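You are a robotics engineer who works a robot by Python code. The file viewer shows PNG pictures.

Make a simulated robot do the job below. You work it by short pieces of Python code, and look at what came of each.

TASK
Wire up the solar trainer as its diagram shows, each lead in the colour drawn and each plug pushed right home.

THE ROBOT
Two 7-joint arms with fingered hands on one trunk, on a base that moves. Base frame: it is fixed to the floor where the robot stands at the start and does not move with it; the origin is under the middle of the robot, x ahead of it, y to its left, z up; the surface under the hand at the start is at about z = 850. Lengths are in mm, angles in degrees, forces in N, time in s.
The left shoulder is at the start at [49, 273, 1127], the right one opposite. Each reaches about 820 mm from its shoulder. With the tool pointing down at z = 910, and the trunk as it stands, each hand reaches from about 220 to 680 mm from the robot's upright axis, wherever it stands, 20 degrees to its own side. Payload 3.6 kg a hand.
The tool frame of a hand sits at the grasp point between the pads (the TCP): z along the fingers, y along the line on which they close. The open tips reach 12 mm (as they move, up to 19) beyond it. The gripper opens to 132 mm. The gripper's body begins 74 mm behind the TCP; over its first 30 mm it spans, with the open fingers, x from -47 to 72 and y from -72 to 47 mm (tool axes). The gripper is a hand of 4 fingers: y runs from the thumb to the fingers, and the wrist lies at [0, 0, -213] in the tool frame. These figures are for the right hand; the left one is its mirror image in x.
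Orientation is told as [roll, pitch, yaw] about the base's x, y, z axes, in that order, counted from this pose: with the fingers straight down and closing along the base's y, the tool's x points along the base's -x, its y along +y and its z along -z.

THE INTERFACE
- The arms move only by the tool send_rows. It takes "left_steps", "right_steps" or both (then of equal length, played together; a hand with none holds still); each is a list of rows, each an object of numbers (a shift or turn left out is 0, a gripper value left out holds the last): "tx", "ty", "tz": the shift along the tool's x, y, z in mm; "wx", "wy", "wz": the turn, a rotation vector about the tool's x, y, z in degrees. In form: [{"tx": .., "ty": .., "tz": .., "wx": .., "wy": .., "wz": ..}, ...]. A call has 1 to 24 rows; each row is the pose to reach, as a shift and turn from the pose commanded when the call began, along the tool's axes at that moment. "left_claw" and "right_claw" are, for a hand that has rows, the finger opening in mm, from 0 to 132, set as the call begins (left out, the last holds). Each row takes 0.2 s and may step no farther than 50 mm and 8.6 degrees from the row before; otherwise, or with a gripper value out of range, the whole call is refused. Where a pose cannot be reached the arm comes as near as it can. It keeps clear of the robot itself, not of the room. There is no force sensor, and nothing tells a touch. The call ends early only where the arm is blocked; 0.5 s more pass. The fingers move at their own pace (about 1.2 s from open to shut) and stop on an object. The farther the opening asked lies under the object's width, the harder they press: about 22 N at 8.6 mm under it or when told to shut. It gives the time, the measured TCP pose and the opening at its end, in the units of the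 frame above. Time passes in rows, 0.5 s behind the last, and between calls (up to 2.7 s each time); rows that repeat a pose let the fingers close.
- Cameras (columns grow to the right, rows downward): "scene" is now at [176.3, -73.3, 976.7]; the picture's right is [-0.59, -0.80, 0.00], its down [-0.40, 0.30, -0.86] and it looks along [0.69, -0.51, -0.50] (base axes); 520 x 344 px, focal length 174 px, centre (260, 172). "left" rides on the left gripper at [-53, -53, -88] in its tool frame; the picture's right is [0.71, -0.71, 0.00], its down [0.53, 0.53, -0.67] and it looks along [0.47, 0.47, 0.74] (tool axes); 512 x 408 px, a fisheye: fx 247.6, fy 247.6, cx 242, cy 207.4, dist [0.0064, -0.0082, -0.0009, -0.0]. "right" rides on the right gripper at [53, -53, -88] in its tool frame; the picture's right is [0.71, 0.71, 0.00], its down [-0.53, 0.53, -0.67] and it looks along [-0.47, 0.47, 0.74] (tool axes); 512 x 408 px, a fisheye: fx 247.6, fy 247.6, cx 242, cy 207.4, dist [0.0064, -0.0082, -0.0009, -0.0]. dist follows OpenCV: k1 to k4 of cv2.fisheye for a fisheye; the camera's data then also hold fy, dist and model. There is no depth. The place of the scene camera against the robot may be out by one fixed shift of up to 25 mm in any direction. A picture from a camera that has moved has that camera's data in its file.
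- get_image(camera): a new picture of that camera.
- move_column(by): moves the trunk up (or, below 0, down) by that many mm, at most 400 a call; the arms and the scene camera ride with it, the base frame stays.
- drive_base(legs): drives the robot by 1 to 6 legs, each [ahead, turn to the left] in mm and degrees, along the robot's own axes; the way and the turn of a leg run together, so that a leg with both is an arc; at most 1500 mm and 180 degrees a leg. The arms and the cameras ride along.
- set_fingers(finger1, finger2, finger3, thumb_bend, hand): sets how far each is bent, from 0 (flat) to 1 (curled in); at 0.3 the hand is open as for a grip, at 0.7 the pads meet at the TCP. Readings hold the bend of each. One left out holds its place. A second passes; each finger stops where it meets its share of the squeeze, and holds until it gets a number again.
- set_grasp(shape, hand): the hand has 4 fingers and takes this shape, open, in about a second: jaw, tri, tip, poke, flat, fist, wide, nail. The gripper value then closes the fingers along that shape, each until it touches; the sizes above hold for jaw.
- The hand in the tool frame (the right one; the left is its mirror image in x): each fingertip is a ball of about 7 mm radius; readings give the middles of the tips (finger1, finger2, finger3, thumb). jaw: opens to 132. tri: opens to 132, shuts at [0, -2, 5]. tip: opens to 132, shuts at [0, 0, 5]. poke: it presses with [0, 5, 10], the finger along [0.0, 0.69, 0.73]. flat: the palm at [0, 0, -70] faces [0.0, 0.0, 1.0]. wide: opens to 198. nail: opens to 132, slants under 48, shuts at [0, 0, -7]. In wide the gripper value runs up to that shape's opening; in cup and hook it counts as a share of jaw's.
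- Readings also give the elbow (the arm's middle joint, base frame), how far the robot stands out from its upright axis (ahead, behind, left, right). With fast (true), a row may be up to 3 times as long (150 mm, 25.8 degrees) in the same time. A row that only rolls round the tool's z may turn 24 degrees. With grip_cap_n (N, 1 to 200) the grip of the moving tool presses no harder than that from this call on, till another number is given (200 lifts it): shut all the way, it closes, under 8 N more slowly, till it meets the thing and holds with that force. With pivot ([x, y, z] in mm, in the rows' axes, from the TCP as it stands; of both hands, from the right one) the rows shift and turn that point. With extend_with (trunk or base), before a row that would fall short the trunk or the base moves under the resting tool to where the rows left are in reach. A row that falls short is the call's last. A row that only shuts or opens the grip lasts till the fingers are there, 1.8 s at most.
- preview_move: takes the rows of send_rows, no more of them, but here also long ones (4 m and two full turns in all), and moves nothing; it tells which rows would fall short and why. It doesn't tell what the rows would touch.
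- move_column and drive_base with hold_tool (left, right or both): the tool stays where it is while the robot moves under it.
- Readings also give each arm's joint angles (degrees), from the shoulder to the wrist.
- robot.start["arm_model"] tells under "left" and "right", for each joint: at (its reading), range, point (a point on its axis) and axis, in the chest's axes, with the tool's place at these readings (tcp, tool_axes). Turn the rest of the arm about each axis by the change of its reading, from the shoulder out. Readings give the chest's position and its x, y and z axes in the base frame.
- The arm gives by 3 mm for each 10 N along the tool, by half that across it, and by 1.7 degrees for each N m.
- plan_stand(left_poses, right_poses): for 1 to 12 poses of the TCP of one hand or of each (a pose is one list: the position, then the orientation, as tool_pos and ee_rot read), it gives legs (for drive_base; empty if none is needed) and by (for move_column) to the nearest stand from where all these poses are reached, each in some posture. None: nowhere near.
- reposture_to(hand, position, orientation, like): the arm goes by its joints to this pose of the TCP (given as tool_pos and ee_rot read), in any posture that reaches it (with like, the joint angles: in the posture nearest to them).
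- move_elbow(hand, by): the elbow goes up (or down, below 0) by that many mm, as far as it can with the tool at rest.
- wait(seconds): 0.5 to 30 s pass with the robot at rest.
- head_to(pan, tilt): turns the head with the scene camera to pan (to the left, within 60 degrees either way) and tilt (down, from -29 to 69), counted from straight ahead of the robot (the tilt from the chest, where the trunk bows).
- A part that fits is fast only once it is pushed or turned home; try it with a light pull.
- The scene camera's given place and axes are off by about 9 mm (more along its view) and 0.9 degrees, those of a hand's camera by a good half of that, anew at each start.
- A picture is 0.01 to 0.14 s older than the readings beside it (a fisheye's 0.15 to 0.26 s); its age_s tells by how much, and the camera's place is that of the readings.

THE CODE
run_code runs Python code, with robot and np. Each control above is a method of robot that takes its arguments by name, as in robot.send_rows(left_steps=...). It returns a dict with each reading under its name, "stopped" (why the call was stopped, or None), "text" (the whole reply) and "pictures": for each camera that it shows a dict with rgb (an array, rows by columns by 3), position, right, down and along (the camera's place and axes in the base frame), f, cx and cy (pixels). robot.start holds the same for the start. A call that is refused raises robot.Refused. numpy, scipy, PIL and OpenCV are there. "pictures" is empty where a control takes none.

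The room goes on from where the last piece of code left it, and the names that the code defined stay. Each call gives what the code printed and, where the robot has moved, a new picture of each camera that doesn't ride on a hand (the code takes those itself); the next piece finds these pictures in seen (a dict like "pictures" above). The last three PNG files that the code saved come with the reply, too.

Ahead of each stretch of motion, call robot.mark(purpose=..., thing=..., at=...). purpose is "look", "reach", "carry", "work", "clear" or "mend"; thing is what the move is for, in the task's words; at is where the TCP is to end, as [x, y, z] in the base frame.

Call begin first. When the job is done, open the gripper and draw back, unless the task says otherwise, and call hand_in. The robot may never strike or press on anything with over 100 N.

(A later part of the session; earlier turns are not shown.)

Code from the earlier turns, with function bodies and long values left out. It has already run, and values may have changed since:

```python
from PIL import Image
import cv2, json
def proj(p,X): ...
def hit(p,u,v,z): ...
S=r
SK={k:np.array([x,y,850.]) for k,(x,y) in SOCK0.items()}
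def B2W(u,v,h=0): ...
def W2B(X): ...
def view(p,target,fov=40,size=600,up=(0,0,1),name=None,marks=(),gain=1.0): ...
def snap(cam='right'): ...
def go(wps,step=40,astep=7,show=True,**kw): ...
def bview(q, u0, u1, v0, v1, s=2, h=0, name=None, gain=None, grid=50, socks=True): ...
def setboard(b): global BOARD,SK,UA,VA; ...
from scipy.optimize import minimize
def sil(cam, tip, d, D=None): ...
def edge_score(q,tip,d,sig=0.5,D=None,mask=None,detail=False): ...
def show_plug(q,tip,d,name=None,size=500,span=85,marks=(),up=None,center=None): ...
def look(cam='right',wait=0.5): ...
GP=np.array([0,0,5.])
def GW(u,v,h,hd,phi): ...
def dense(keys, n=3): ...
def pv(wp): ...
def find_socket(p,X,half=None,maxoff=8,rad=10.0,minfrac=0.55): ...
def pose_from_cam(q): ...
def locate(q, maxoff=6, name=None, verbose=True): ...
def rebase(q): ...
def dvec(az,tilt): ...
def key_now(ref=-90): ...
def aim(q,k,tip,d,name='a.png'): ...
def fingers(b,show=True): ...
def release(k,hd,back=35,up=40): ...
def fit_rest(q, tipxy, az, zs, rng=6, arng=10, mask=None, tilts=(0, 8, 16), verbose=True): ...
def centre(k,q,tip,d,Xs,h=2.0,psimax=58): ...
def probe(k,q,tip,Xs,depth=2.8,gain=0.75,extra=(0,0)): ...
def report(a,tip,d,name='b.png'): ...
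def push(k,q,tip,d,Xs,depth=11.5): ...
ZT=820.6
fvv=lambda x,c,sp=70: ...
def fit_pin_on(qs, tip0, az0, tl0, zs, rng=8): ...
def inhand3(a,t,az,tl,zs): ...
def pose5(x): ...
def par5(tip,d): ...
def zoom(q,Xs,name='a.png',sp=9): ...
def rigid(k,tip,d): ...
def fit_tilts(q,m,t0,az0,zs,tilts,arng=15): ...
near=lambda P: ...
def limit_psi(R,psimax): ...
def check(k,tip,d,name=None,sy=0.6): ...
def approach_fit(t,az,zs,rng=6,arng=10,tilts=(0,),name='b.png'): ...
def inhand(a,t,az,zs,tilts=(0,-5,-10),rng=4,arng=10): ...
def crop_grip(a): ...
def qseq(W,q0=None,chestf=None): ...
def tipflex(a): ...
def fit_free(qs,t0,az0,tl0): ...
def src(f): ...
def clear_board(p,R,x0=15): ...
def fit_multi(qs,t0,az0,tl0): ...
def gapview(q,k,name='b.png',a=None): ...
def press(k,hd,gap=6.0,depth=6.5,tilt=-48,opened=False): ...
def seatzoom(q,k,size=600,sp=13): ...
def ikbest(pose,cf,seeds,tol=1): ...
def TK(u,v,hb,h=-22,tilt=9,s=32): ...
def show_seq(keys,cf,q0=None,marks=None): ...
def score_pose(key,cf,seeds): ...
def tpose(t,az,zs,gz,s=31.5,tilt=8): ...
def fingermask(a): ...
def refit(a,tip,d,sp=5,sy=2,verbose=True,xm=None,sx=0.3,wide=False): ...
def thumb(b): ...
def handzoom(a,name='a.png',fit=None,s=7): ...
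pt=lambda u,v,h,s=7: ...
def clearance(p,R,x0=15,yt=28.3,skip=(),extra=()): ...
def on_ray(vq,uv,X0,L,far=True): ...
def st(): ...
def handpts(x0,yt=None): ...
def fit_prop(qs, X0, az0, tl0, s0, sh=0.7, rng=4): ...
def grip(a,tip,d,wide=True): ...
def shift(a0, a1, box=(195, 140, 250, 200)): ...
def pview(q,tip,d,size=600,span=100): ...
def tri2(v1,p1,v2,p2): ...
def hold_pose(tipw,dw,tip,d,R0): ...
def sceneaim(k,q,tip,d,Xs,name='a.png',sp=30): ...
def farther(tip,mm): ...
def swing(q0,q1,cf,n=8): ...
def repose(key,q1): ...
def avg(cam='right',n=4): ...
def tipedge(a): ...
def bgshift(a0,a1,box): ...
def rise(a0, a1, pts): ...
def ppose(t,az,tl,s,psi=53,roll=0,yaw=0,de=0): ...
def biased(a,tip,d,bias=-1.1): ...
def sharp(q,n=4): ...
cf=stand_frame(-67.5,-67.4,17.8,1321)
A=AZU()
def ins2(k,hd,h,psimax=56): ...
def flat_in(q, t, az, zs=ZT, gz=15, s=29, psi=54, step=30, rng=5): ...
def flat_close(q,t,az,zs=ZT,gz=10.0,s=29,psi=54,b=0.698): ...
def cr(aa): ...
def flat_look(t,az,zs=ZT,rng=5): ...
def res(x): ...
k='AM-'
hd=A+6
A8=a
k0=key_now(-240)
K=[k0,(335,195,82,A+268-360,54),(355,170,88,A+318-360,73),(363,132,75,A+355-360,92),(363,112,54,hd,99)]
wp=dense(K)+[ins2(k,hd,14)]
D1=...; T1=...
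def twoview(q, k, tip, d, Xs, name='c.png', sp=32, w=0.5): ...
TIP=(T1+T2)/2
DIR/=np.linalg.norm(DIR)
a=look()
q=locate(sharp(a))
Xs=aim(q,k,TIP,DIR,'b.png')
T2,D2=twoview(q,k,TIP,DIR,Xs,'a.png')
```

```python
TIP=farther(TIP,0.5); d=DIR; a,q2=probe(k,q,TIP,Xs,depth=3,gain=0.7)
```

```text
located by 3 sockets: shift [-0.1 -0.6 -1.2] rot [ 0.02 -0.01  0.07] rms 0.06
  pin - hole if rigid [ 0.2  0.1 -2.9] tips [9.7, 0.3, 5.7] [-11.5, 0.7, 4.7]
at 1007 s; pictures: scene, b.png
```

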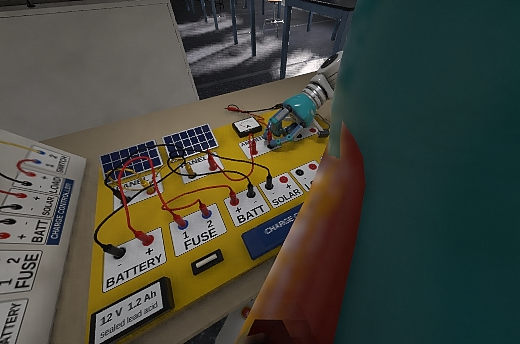

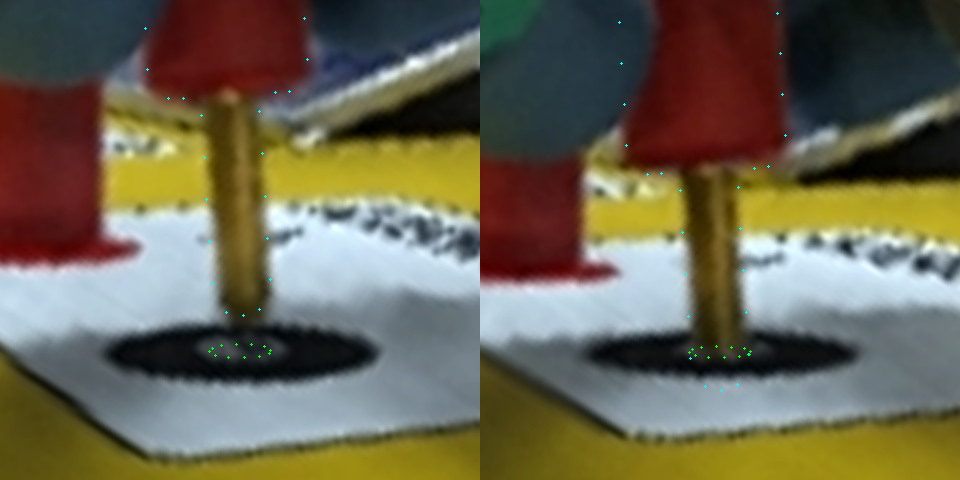

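```python
print(W2B(q2['position']).round(1)); a,q3,dep=push(k,q2,TIP,DIR,Xs,7.0); gapview(q3,k,'a.png',a=a)
```

```text
[468.6  64.7  20.4]
  straighten by [-0.6 -2.9  0. ]
located by 1 sockets: shift [-0.8 -0.1 -2.2] rot [ 0.01 -0.01  0.02] rms 0.01
  depth if rigid 6.2 tips [9.7, 0.3, 5.7] [-11.5, 0.7, 4.7] camera [471.  65.  17.]
at 1008 s; pictures: scene, b.png, a.png
```

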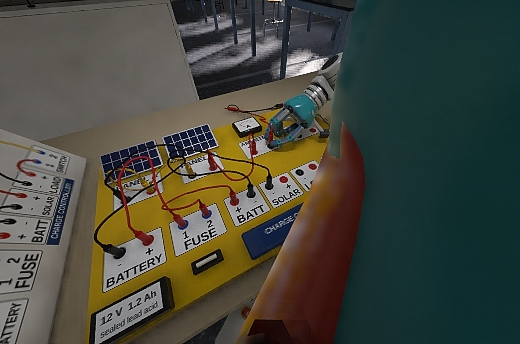

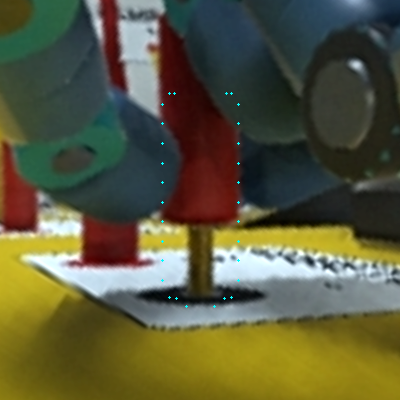

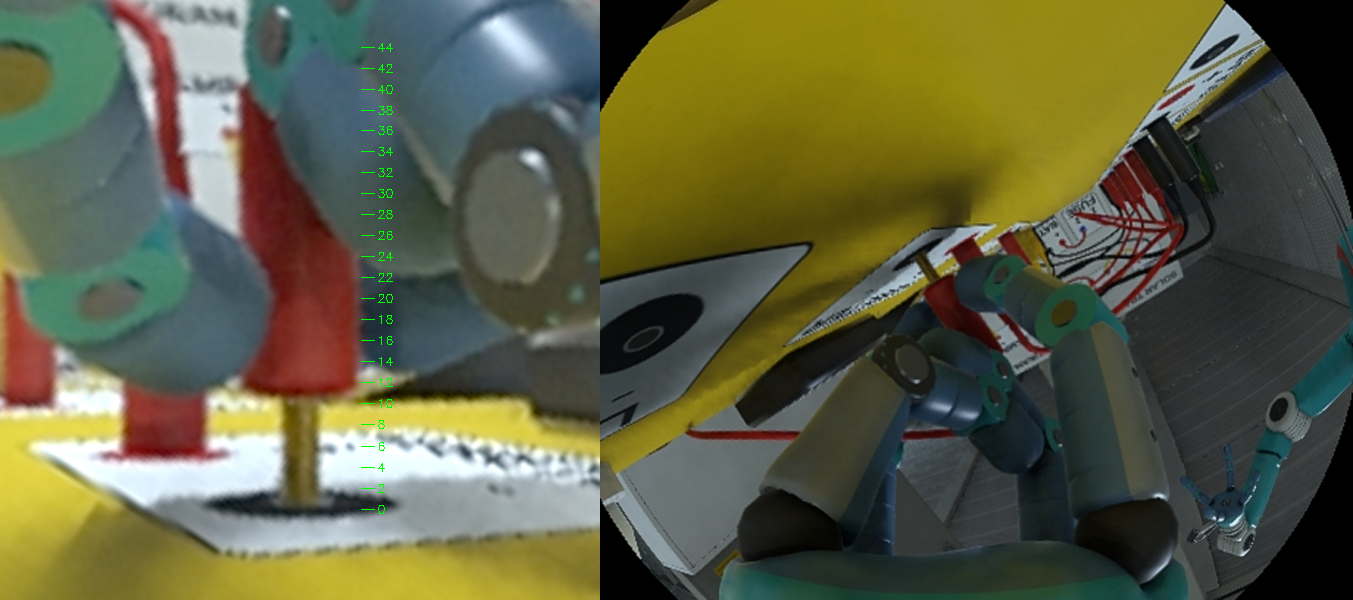

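```python
rebase(q3); q=press(k,hd,10.7)
```

```text
tips [7.4, 0.3, 3.4] [-6.3, -0.3, 4.9]
located by 2 sockets: shift [ 0.  -0.2 -0.8] rot [ 0.02 -0.01 -0.05] rms 0.02
  give [0.1 0.1 5. ] tips [7.4, 0.3, 3.4] [-7.3, -0.5, 3.4]
at 1014 s; pictures: scene, b.png
```

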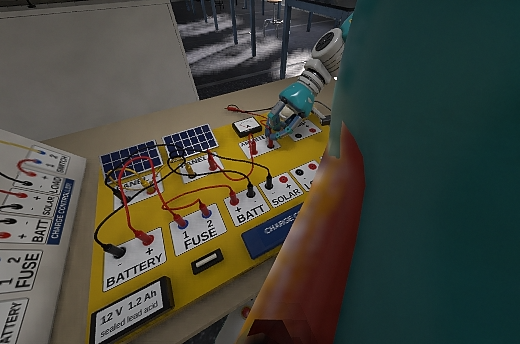

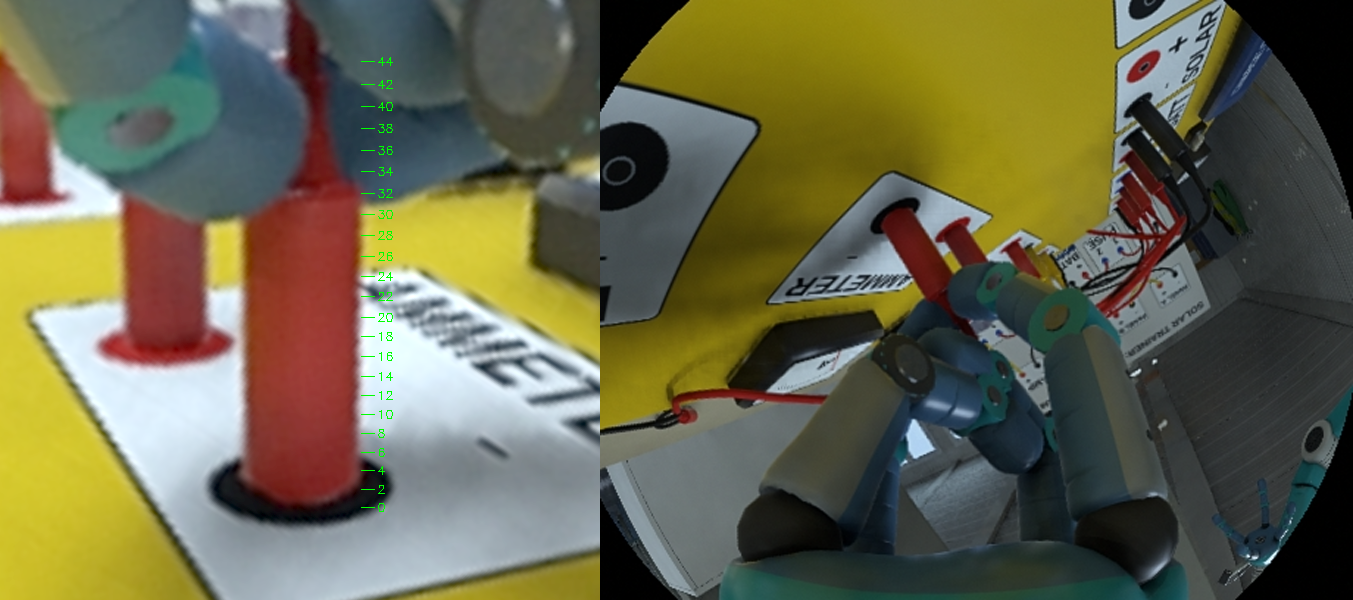

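```python
q=release(k,hd,back=25,up=45); gapview(q,k,'b.png',a=snap('right'))
sc=avg('scene',8); im,vq=view(sc,B2W(420,290,-10),34,1000,gain=1.5); Image.fromarray(im).save('a.png')
bview(sc,250,700,150,520,s=2.4,h=ZT-BOARD[2]+5,name='c.png')
```

```text
located by 2 sockets: shift [ 0.1  0.3 -1.4] rot [ 0.   -0.05 -0.02] rms 0.03
at 1017 s; pictures: scene, b.png, a.png, c.png
```

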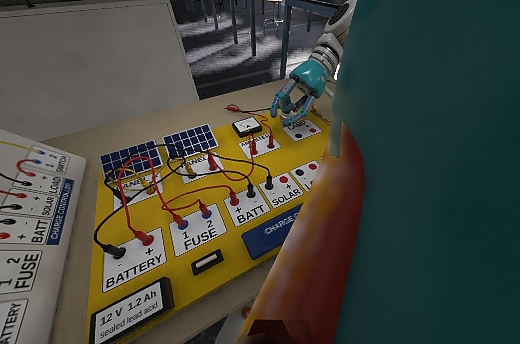

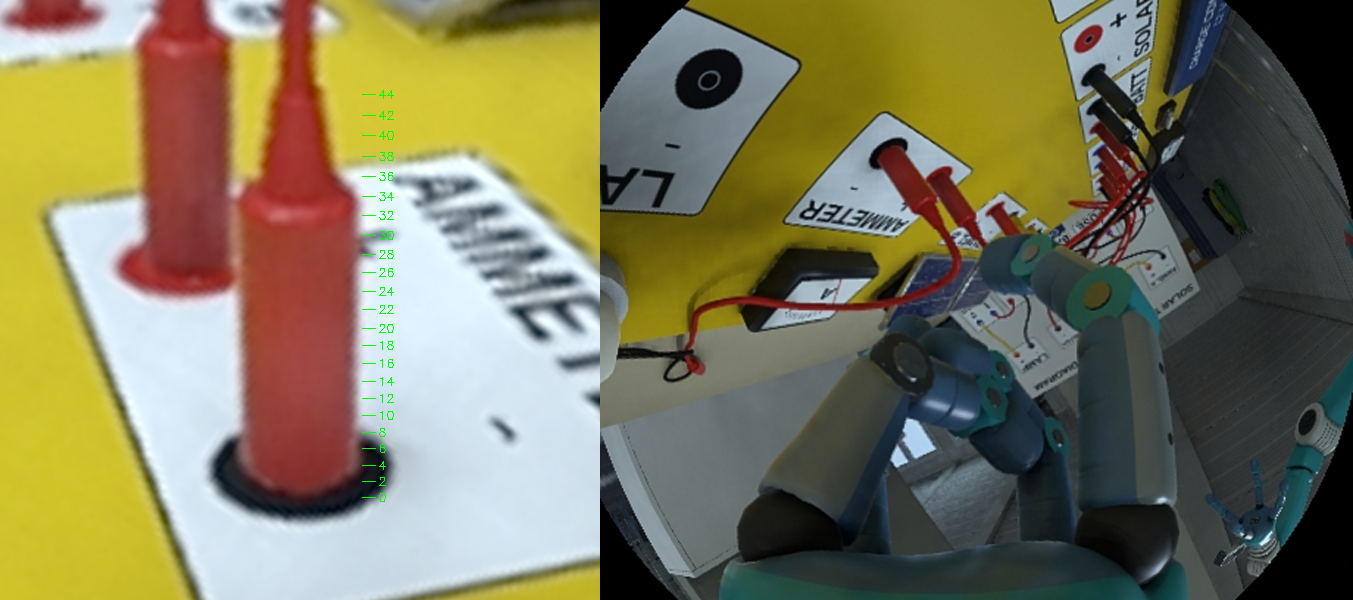

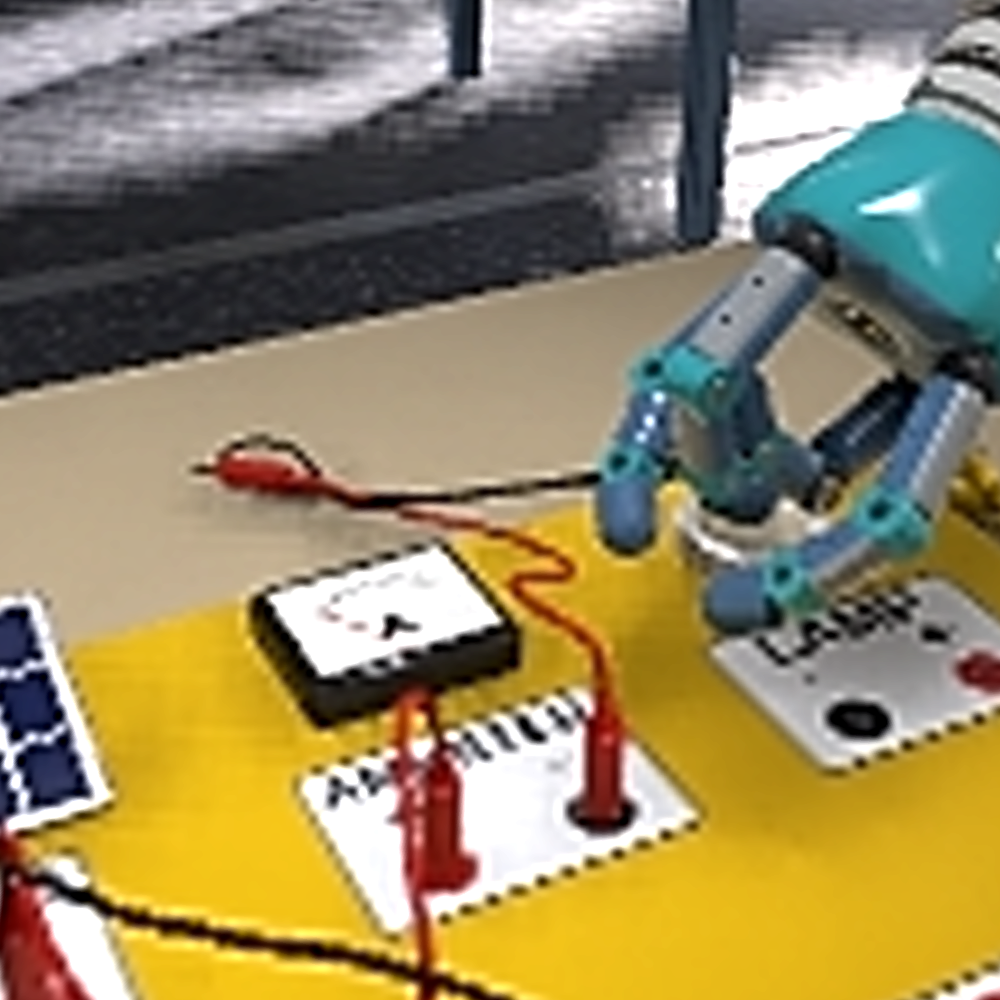

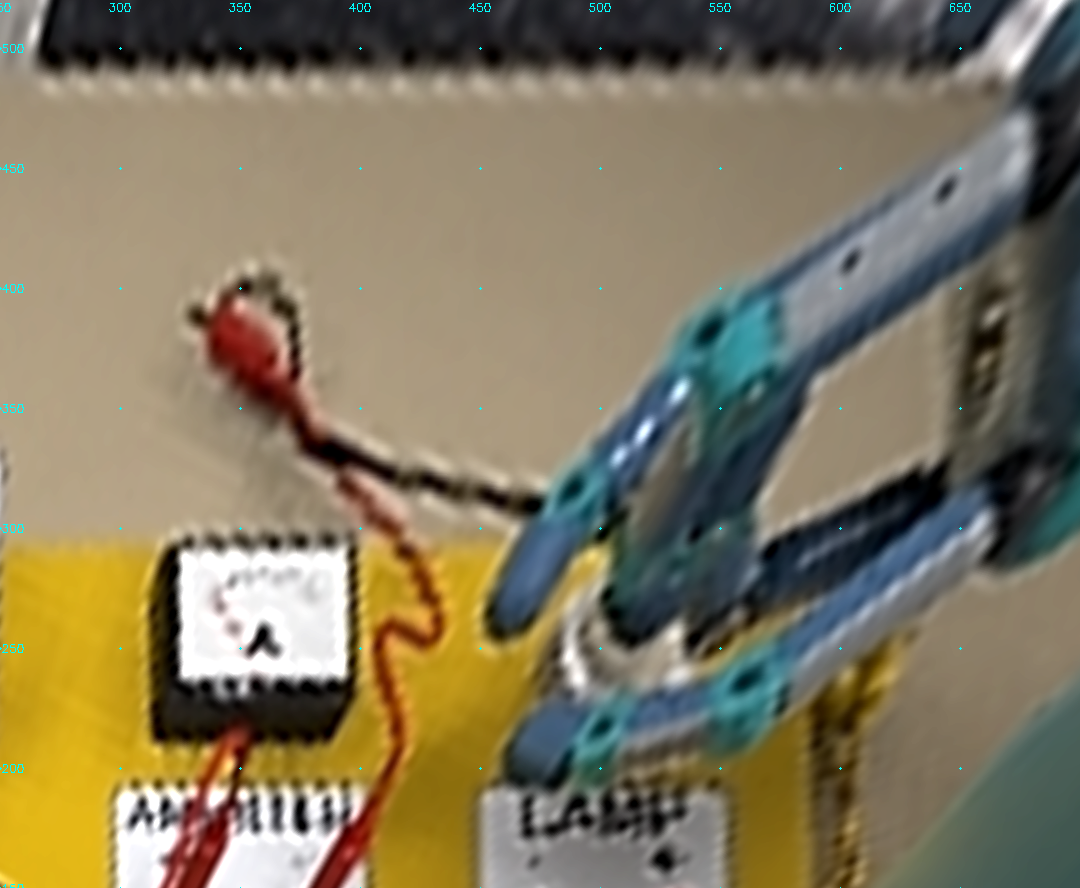

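```python
qq=sharp(q,6); im,vq=view(qq,B2W(350,350,-15),22,900,gain=1.6); Image.fromarray(im).save('a.png')
im2,vs=view(sc,B2W(350,350,-15),14,900,gain=1.6); Image.fromarray(im2).save('b.png'); print(W2B(qq['position']).round(),W2B(sc['position']).round()); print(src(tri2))
```

```text
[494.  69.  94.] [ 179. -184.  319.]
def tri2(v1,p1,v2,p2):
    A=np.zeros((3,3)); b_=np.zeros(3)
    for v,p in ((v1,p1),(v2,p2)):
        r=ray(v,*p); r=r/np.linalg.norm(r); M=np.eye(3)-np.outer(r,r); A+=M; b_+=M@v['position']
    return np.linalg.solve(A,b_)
at 1017 s; pictures: a.png, b.png
```

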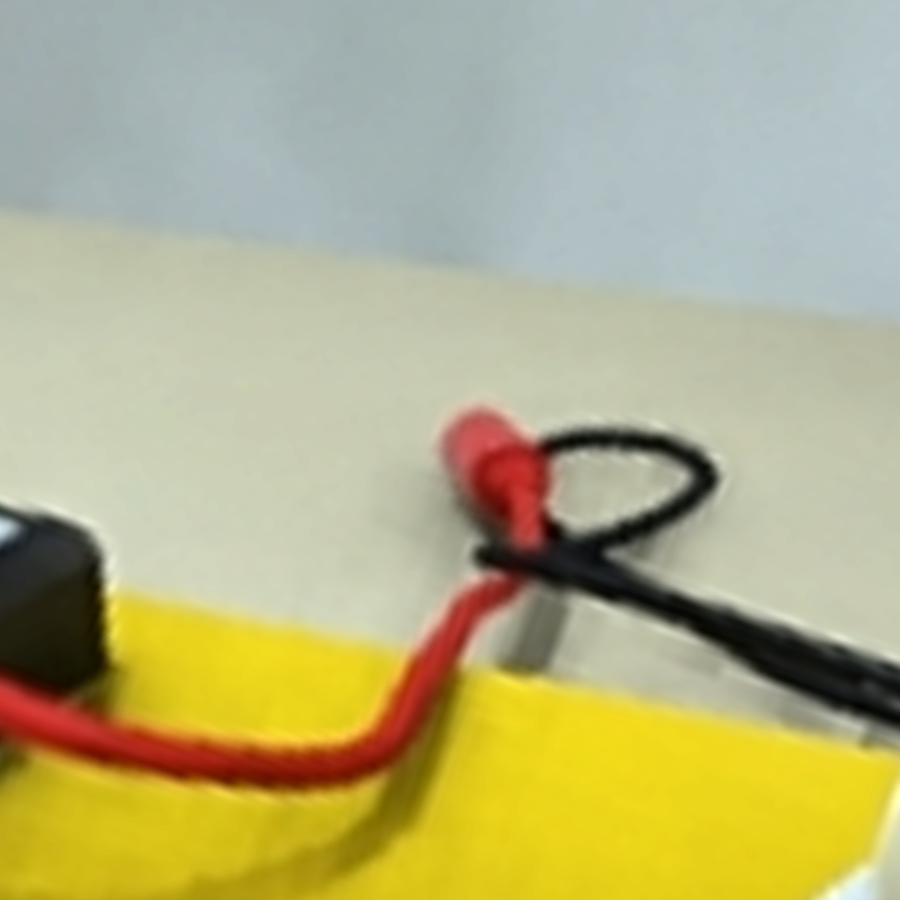

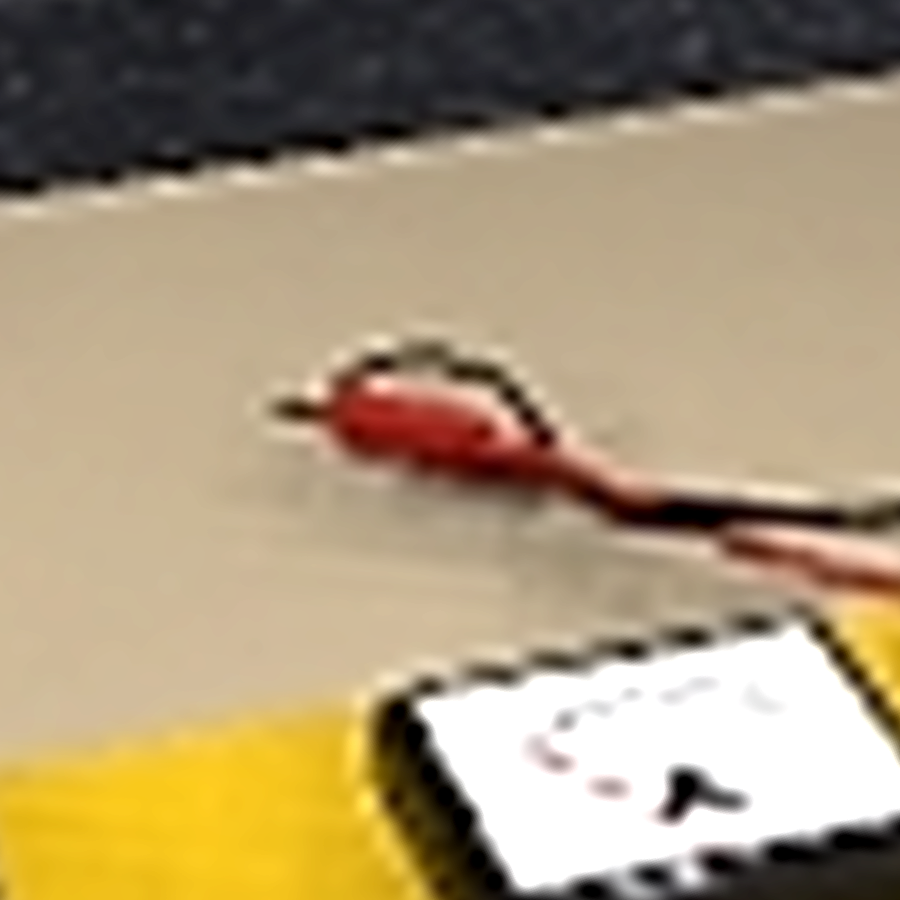

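```python
for p1,p2 in (((478,440),(338,413)),((511,478),(487,445)),((525,565),(660,515))): print(W2B(tri2(vq,p1,vs,p2)).round(1))
t,az,tl=fit_free([(qq,None,1.0),(sc,None,1.0)],W2B(B2W(0,0,0))*0+hit(vs,272,406,ZT+3),A+125,12)
k0=key_now(-100); print(np.round(k0)); print(S['right_joint angles'])
kk=(355,345,80,A+130-360,18); r=ikbest(GW(*kk),cf,[[27,77,-54,80,116,-39,121],[27,77,-54,80,-64,39,-59],[0,70,-30,80,-30,30,0]]); print(r)
```

```text
[338.6 382.9 -24.5]
[358.2 354.  -18.5]
[377.7 317.5 -15.5]
  two-view: tip [342.7 396.7 -37.1] heading 102.6 tilt 25.9 axis over table at s=32 6.7 score 144.6
[386. 113.  75. -99.  93.]
[-19.0, 87.4, -32.3, 105.4, -27.5, 32.0, 65.1]
[(0, -53, [39, 82, -73, 91, -105, 28, 19], [582, 100, 443]), (0, -53, [44, 82, -79, 91, -104, 26, 21], [577, 105, 452]), (0, -3, [86, 72, -144, 90, 146, 1, 154], [491, 149, 527])]
at 1017 s; pictures: none, as the robot has not moved
```

```python
t=B2W(329.7,396,-27.7); az=A+124; tl=10
p_,R_=ppose(t,az,tl,29,psi=54,de=22)
K=[k0,(388,150,112,A+25,76),(375,260,100,A+80,42),(352,350,45,A+120,21)]
out=show_seq(K,cf); wp=dense(K)+[(p_,R_)]
print(min((clearance(pp,RR,x0=20)[0] for pp,RR in wp),key=lambda t:t[1][0]))
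if pv(wp):
    robot.mark(purpose="reach",thing="red lead (AM- to SOLAR+), second plug",at=list(ppose(t,az,tl,29,psi=54)[0].round()))
    go(wp,astep=7.5); a=look(); q=locate(sharp(a)); A0=q
    bview(q,250,600,150,480,s=3,h=ZT-BOARD[2]+5.7,name='a.png'); Image.fromarray(cv2.resize(q['rgb'],None,fx=2,fy=2,interpolation=cv2.INTER_CUBIC)).save('b.png')
```

```text
[388 150 112 -80  76] [  7  95 -46 107 -56  44  88] min|q6| 33 step 8 err 0 margin 37 elbow [646  38 483]
    [375 260 100 -25  42] [  32   81  -55  101 -104   67   72] min|q6| 49 step 7 err 0 margin 38 elbow [589  93 432]
    [352 350  45  15  21] [  31   73  -59   85 -116   38   30] min|q6| 38 step 9 err 0 margin 44 elbow [571  96 392]
('table', (21.4, 'f1'))
  preview 22 rows: every row is in reach
t 1021.6 stop None pos [569.5, -409.0, 853.9] [-25.9, -0.1, 109.3] q [30.8, 63.9, -58.8, 70.3, -109.8, 33.0, 14.8] elb [255.9, -531.1, 1204.6] chest [-62.6, -67.9, 1322.1] [-67.5, -67.4, 17.8]
  meas-cmd [-0.2 -0.2 -0.1] [ 0.1  0.1 -0.1]
no sockets seen
at 1022 s; pictures: scene, a.png, b.png
```

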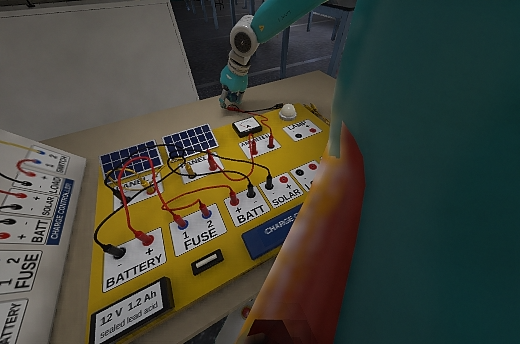

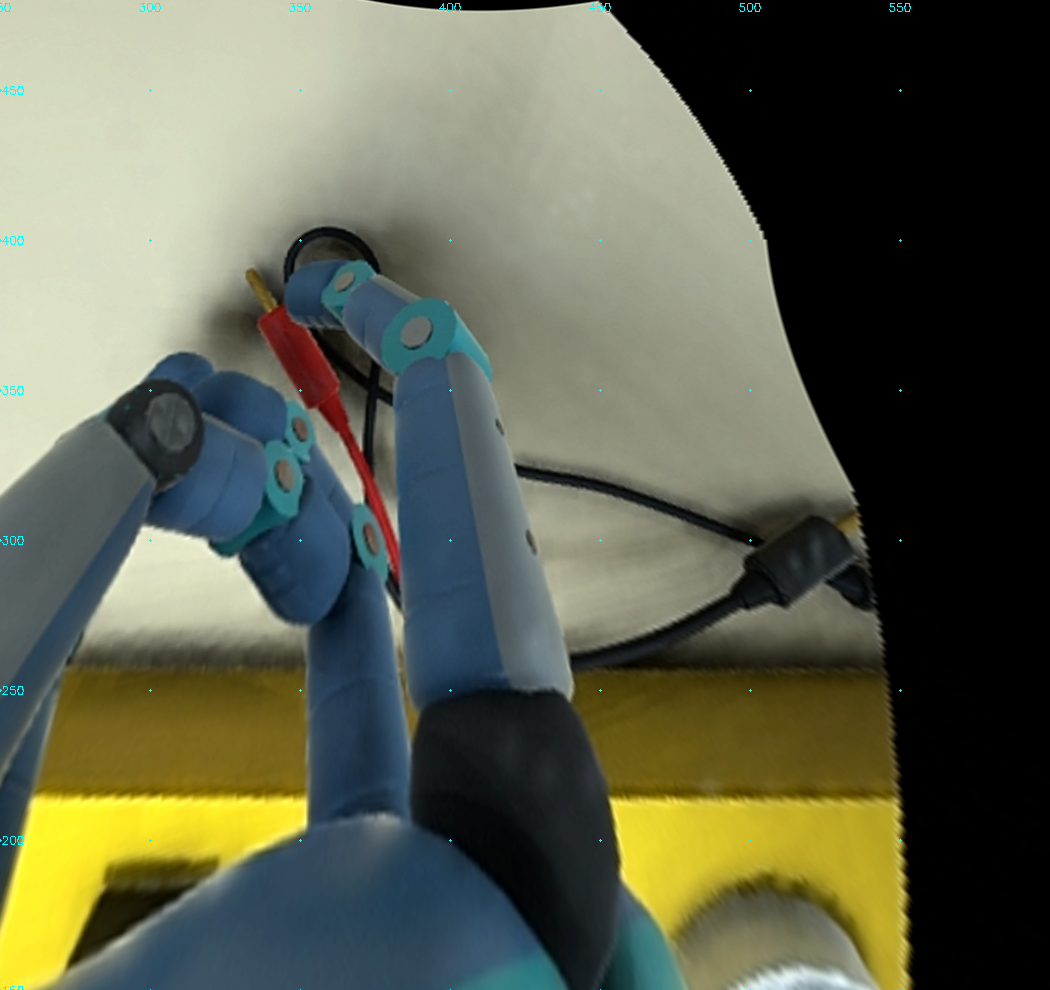

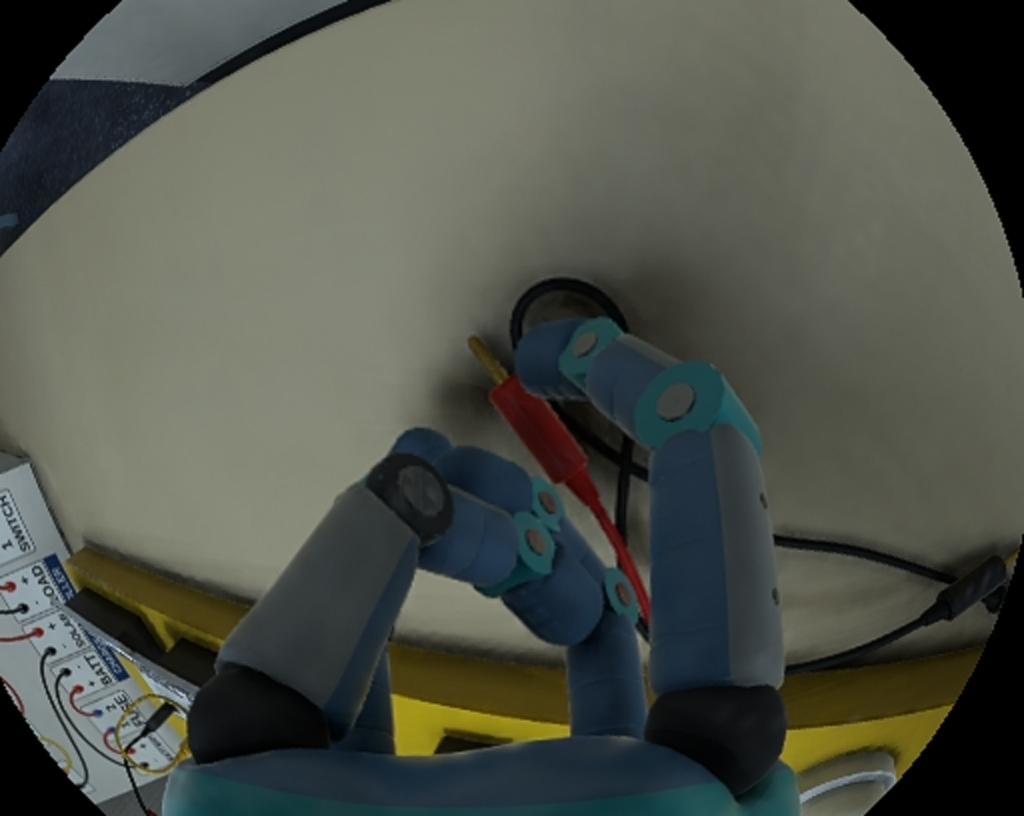

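```python
m=fingermask(a); t0_=hit(q,237,170,ZT+2); print(W2B(t0_))
for views in ([(q,m,1.0)],[(q,m,1.0),(sc,None,0.3),(qq,None,0.3)]):
    t,az,tl=fit_pin_on(views,t0_,A+122,12,ZT,rng=4)
f_,t3,az3,tl3=fit_rest(q,t,az,ZT,rng=3,arng=5,mask=m,tilts=(0,4,8,12))
t4,az4,tl4=fit_free([(q,m,1.0),(sc,None,0.3),(qq,None,0.3)],t,az,tl)
show_plug(q,t,dvec(az,tl),'a.png',size=600,span=100); show_plug(qq,t,dvec(az,tl),'b.png',size=500,span=100); show_plug(sc,t,dvec(az,tl),'c.png',size=500,span=100)
```

```text
[332.5428327  388.24548041 -27.86211968]
  tip [332.4 387.3 -28.5] heading 131.1 tilt 21.4 score 54.8
  tip [331.3 388.9 -28.2] heading 127.2 tilt 11.9 score 91.8
  fit by tilt [(0, 53.0), (4, 53.0), (8, 52.5), (12, 51.8)]
  two-view: tip [332.7 389.7 -24.8] heading 124.8 tilt 7.8 axis over table at s=32 9.4 score 97.7
at 1022 s; pictures: a.png, b.png, c.png
```

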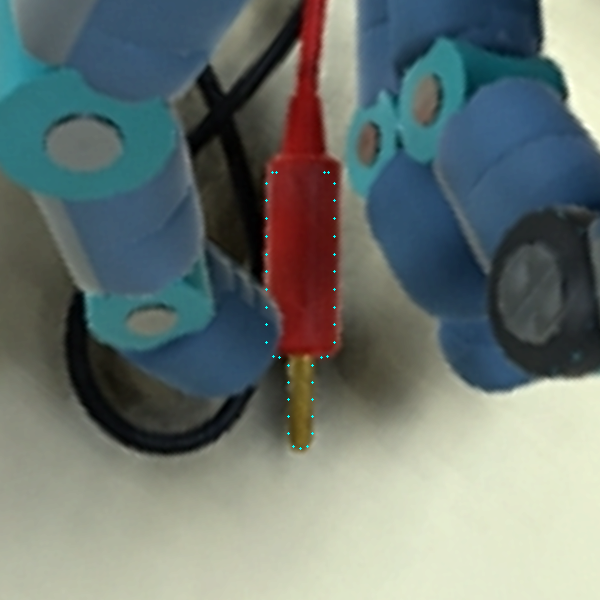

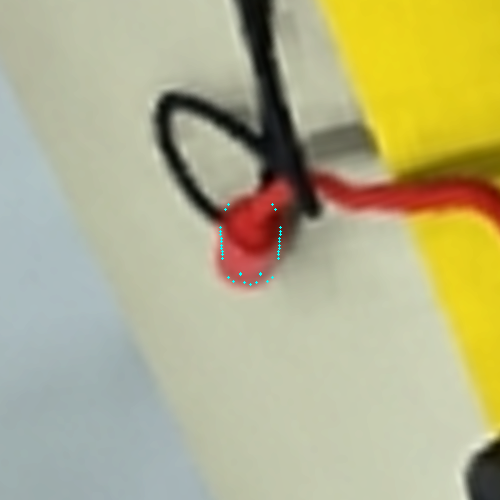

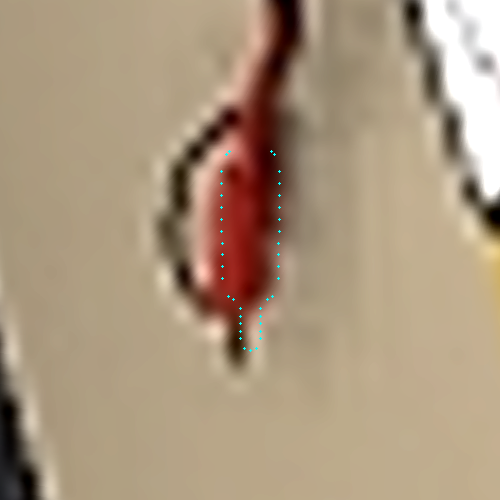

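```python
t,az,tl=t4,az4,tl4; rebase(q); B1=q; m1=m
p_,R_=ppose(t,az,tl,28.5,psi=54,de=2.0); print(clearance(p_,R_,x0=20))
go([(p_,R_)],step=10,show=False); a=look(); q=locate(sharp(a),verbose=False); m=fingermask(a); B2=q
t,az,tl=fit_free([(q,m,1.0),(B1,m1,1.0),(sc,None,0.2),(qq,None,0.2)],t,az,tl); t5,az5,tl5=fit_free([(q,m,1.0)],t,az,tl)
pos,R=pose_from_cam(q); T1,D1=R.T@(t-pos),R.T@dvec(az,tl); print(par5(T1,D1).round(1),'G',round((pos+R@GP)[2]-ZT,1)); report(a,T1,D1)
```

```text
[('table', (3.5, 'f1')), ('board', (51.8, 'f2')), ('ammeter', (57.1, 'palm'))]
  two-view: tip [332.3 390.  -24.6] heading 125.6 tilt 8.1 axis over table at s=32 9.7 score 140.5
  two-view: tip [333.4 390.4 -22.1] heading 126.3 tilt 9.0 axis over table at s=32 12.8 score 59.6
[29.1 -0.2  1.2 53.6 -0.7] G 9.1
  along 29.1 offset x 1.2 dpinch 2.1 psi 54.0 tips [19.8, 0.8, 4.9] [-20.0, 0.4, 5.4] half 19.9
at 1024 s; pictures: scene, b.png
```

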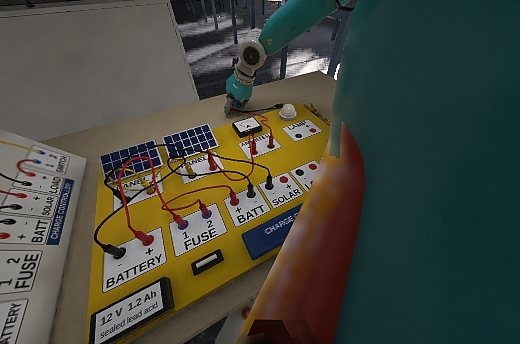

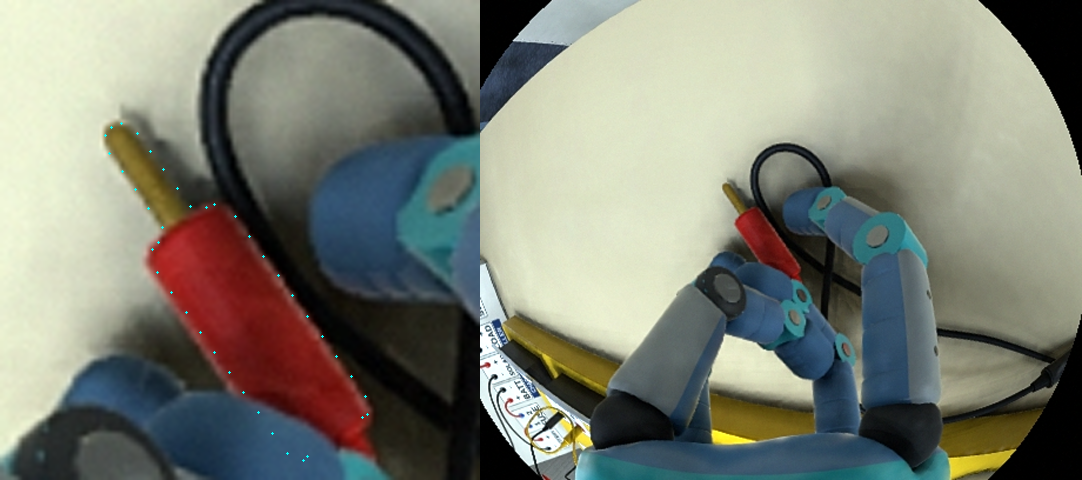

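```python
fingers(0.683); a=avg('right',3); print(tipedge(a)); TIP,DIR=grip(a,T1,D1); A7=a
Image.fromarray(np.hstack([cr(A8),cr(B2),cr(a)])).save('a.png')
```

```text
tips [10.9, 0.0, 6.2] [-11.8, 1.1, 6.9]
(244, 318)
  refit along,delta,x,psi,yaw [29.3  0.9 -0.4 53.9 -0.4] tip [ -0.6 -23.1  23. ] score 46.5
  along 29.3 offset x -0.4 dpinch 0.1 psi 54.0 tips [10.9, 0.0, 6.2] [-11.8, 1.1, 6.9] half 11.35
at 1026 s; pictures: scene, b.png, a.png
```

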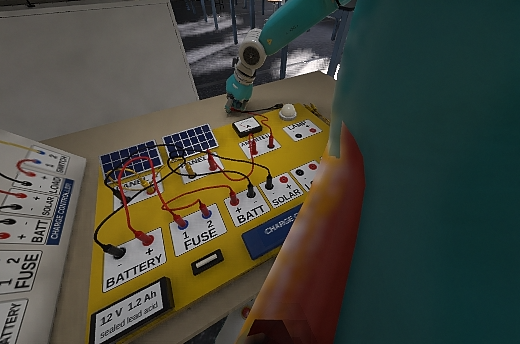

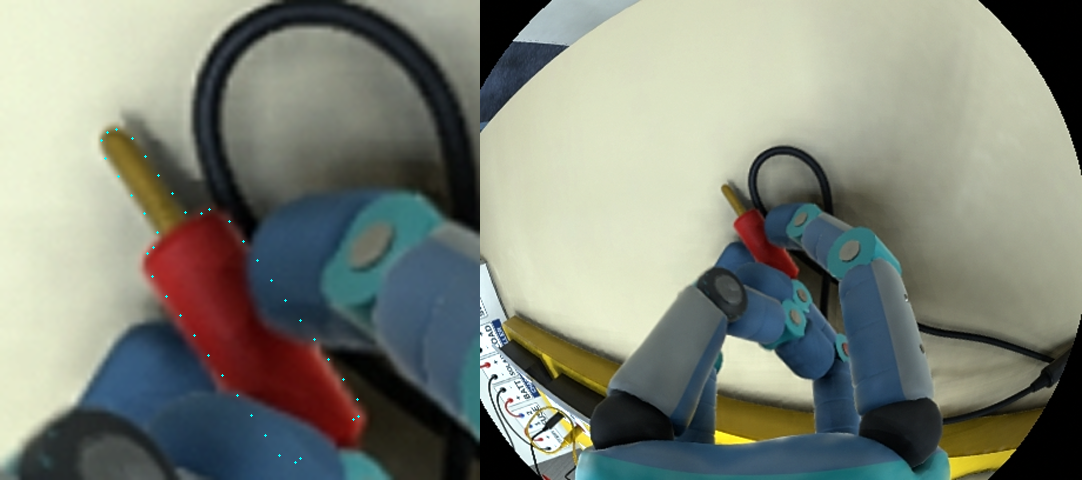

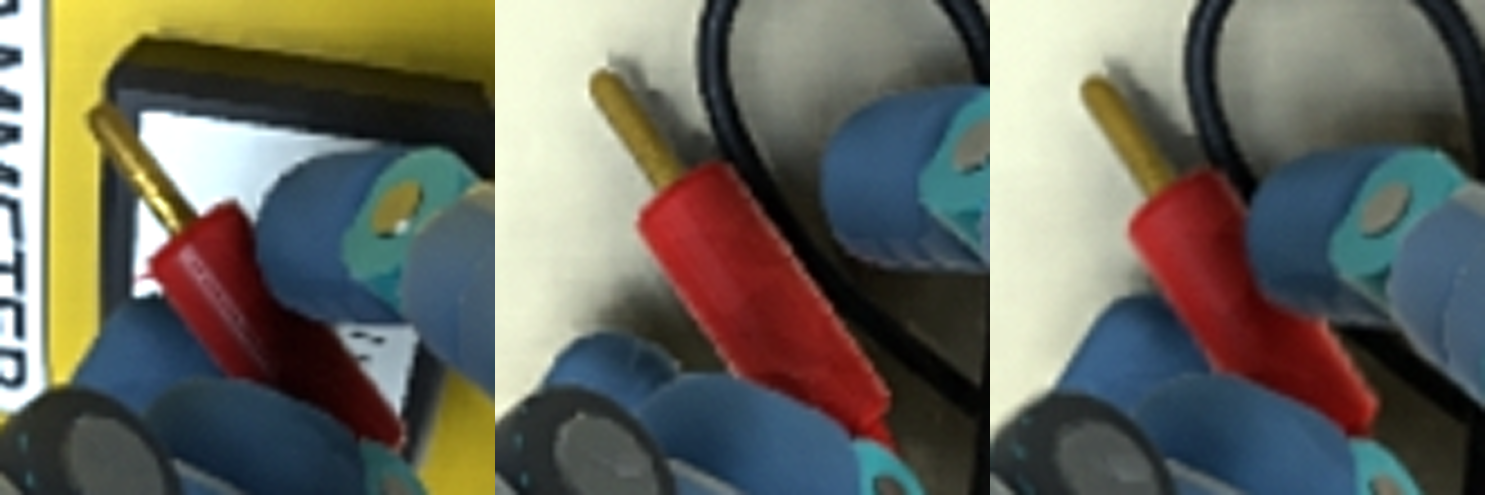

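```python
k='SOLAR+'; hd=A+20
for hb in (5,15,25,35): print(hb,clearance(*ins2(k,A+hb,-7,55),x0=11))
rebase(locate(a,verbose=False)); k0=key_now(0); print(np.round(k0))
robot.mark(purpose="carry",thing="red plug to SOLAR+",at=list(ins2(k,hd,0)[0].round()))
go(dense([k0,(k0[0]+1,k0[1]-1,k0[2]+18,k0[3],k0[4]),(362,345,45,k0[3]-4,28)]),step=12,astep=4,show=False); a=avg('right',2); print(tipedge(a),shift(A7,a)); T1,D1=grip(a,TIP,DIR); A8=a
sc=avg('scene',6); im,vq=view(sc,B2W(420,270,10),34,1000,gain=1.5); Image.fromarray(im).save('a.png')
```

```text
5 [('board', (12.7, 'camera')), ('controller', (13.4, 'camera')), ('dusk', (18.4, 'camera'))]
15 [('board', (12.7, 'camera')), ('SOLAR-', (24.5, 'f3')), ('dusk', (30.3, 'camera'))]
25 [('board', (12.7, 'camera')), ('SOLAR-', (22.7, 'f3')), ('AM-', (39.7, 'f3'))]
35 [('board', (12.7, 'camera')), ('SOLAR-', (20.8, 'f3')), ('AM-', (31.0, 'palm'))]
[348. 366. -21.  20.  17.]
(235, 312) [-1.    1.63]
  refit along,delta,x,psi,yaw [28.7 -0.9 -0.6 55.3  0.5] tip [ -0.3 -24.1  20.6] score 61.0
  along 28.7 offset x -0.6 dpinch -2.0 psi 55.0 tips [10.6, 0.1, 5.1] [-12.3, -0.1, 5.3] half 11.45
at 1030 s; pictures: scene, b.png, a.png
```

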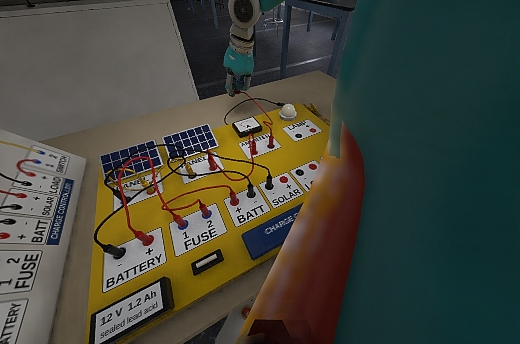

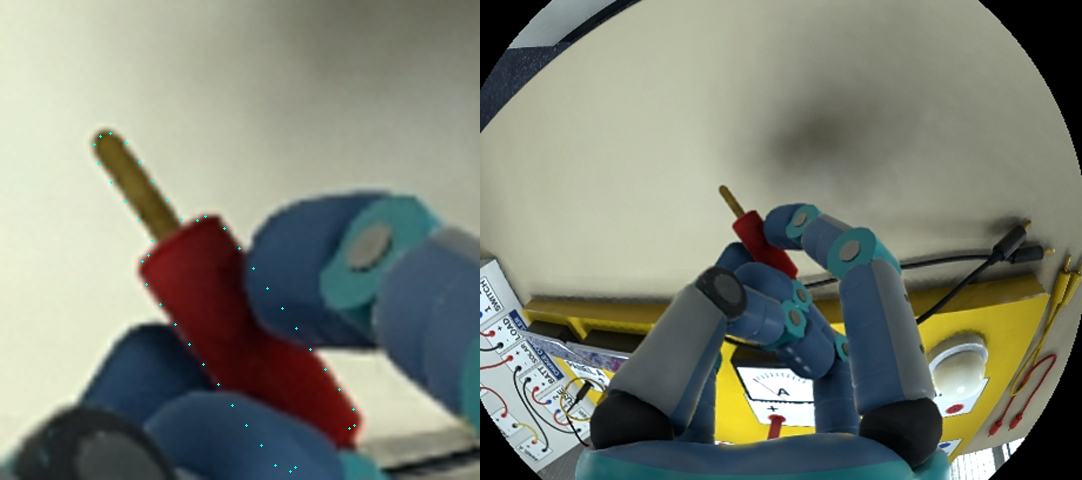

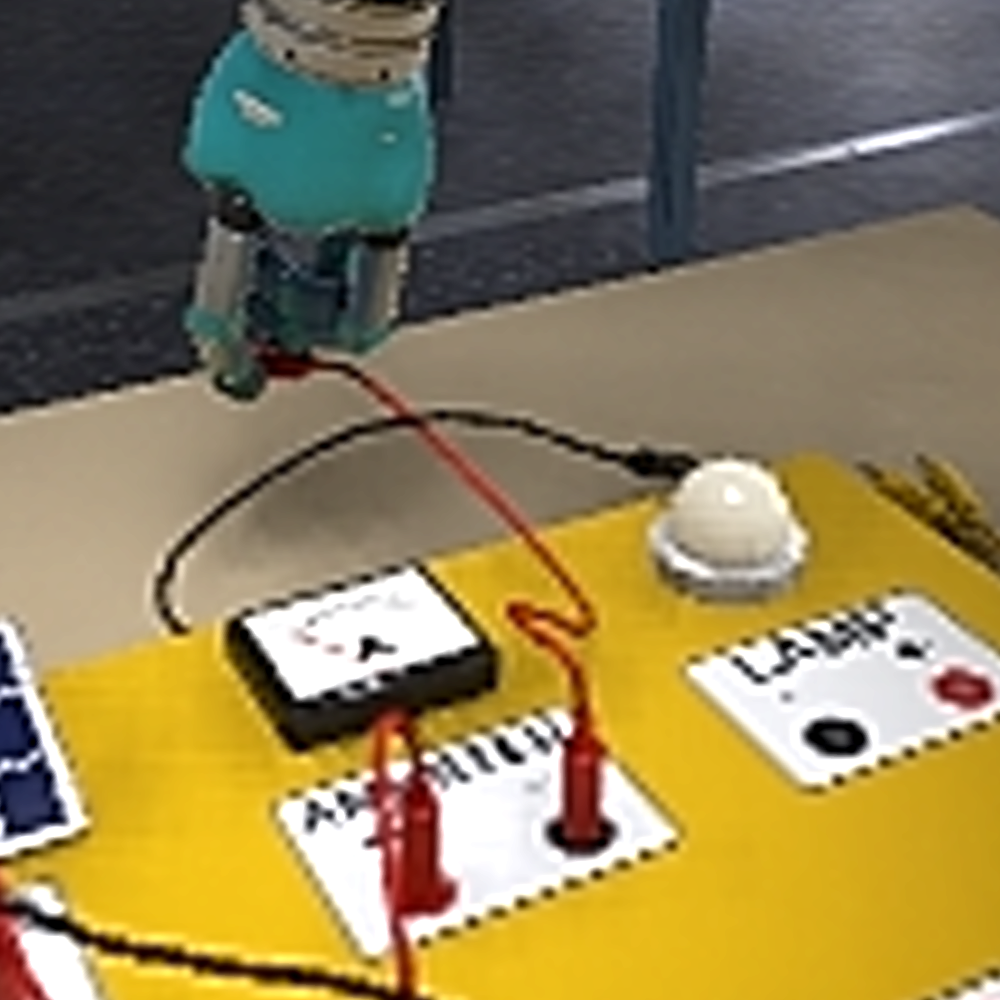

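```python
TIP,DIR=T1,D1; k0=key_now(0)
K=[k0,(430,295,95,A+105,45),(465,210,125,A+75,62),(445,100,120,A+42,80),(365,20,80,A+22,95),(335,2,55,hd,99)]
out=show_seq(K,cf); wp=dense(K[:4]); wp2=dense(K[3:])
print(min((clearance(p_,R_,x0=11)[0] for p_,R_ in wp+wp2),key=lambda t:t[1][0]))
if pv(wp+wp2):
    go(wp,step=22,astep=5); a=avg('right',2); print(tipedge(a),shift(A8,a)); T1,D1=grip(a,TIP,DIR,wide=False)
    sc=avg('scene',6); im,vq=view(sc,B2W(420,200,30),44,1000,gain=1.5); Image.fromarray(im).save('a.png')
```

```text
[430 295  95   0  45] [ 33  82 -56  88 -94  64  30] min|q6| 51 step 5 err 0 margin 51 elbow [592  91 439]
    [465 210 125 -30  62] [ 26  92 -55  94 -73  70  50] min|q6| 67 step 5 err 0 margin 45 elbow [623  65 479]
    [445 100 120 -63  80] [  9 103 -57 107 -42  50  57] min|q6| 50 step 7 err 0 margin 37 elbow [647  31 519]
    [365  20  80 -83  95] [ -4  93 -57 116 -21  29  48] min|q6| 29 step 6 err 0 margin 28 elbow [661  16 464]
    [335   2  55 -85  99] [ -5  85 -58 114 -22  27  47] min|q6| 27 step 4 err 0 margin 29 elbow [660  10 419]
('SOLAR-', (26.9, 'f3'))
  preview 20 rows: every row is in reach
t 1034.9 stop None pos [279.2, -441.1, 974.2] [35.1, -0.1, 27.5] q [8.2, 103.0, -57.1, 107.3, -41.4, 49.5, 56.4] elb [160.1, -617.5, 1371.2] chest [-62.5, -67.9, 1322.1] [-67.5, -67.4, 17.8]
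  meas-cmd [-1.7 -1.7 -0.4] [ 0.1 -0.   0.1]
(244, 324) [0.24 0.48]
  refit along,delta,x,psi,yaw [28.7 -0.  -0.7 54.9 -1.4] tip [ -1.3 -23.5  21.5] score 54.8
  along 28.8 offset x -0.7 dpinch -1.3 psi 55.0 tips [10.6, 0.1, 5.1] [-12.3, -0.1, 5.3] half 11.45
at 1035 s; pictures: scene, b.png, a.png
```

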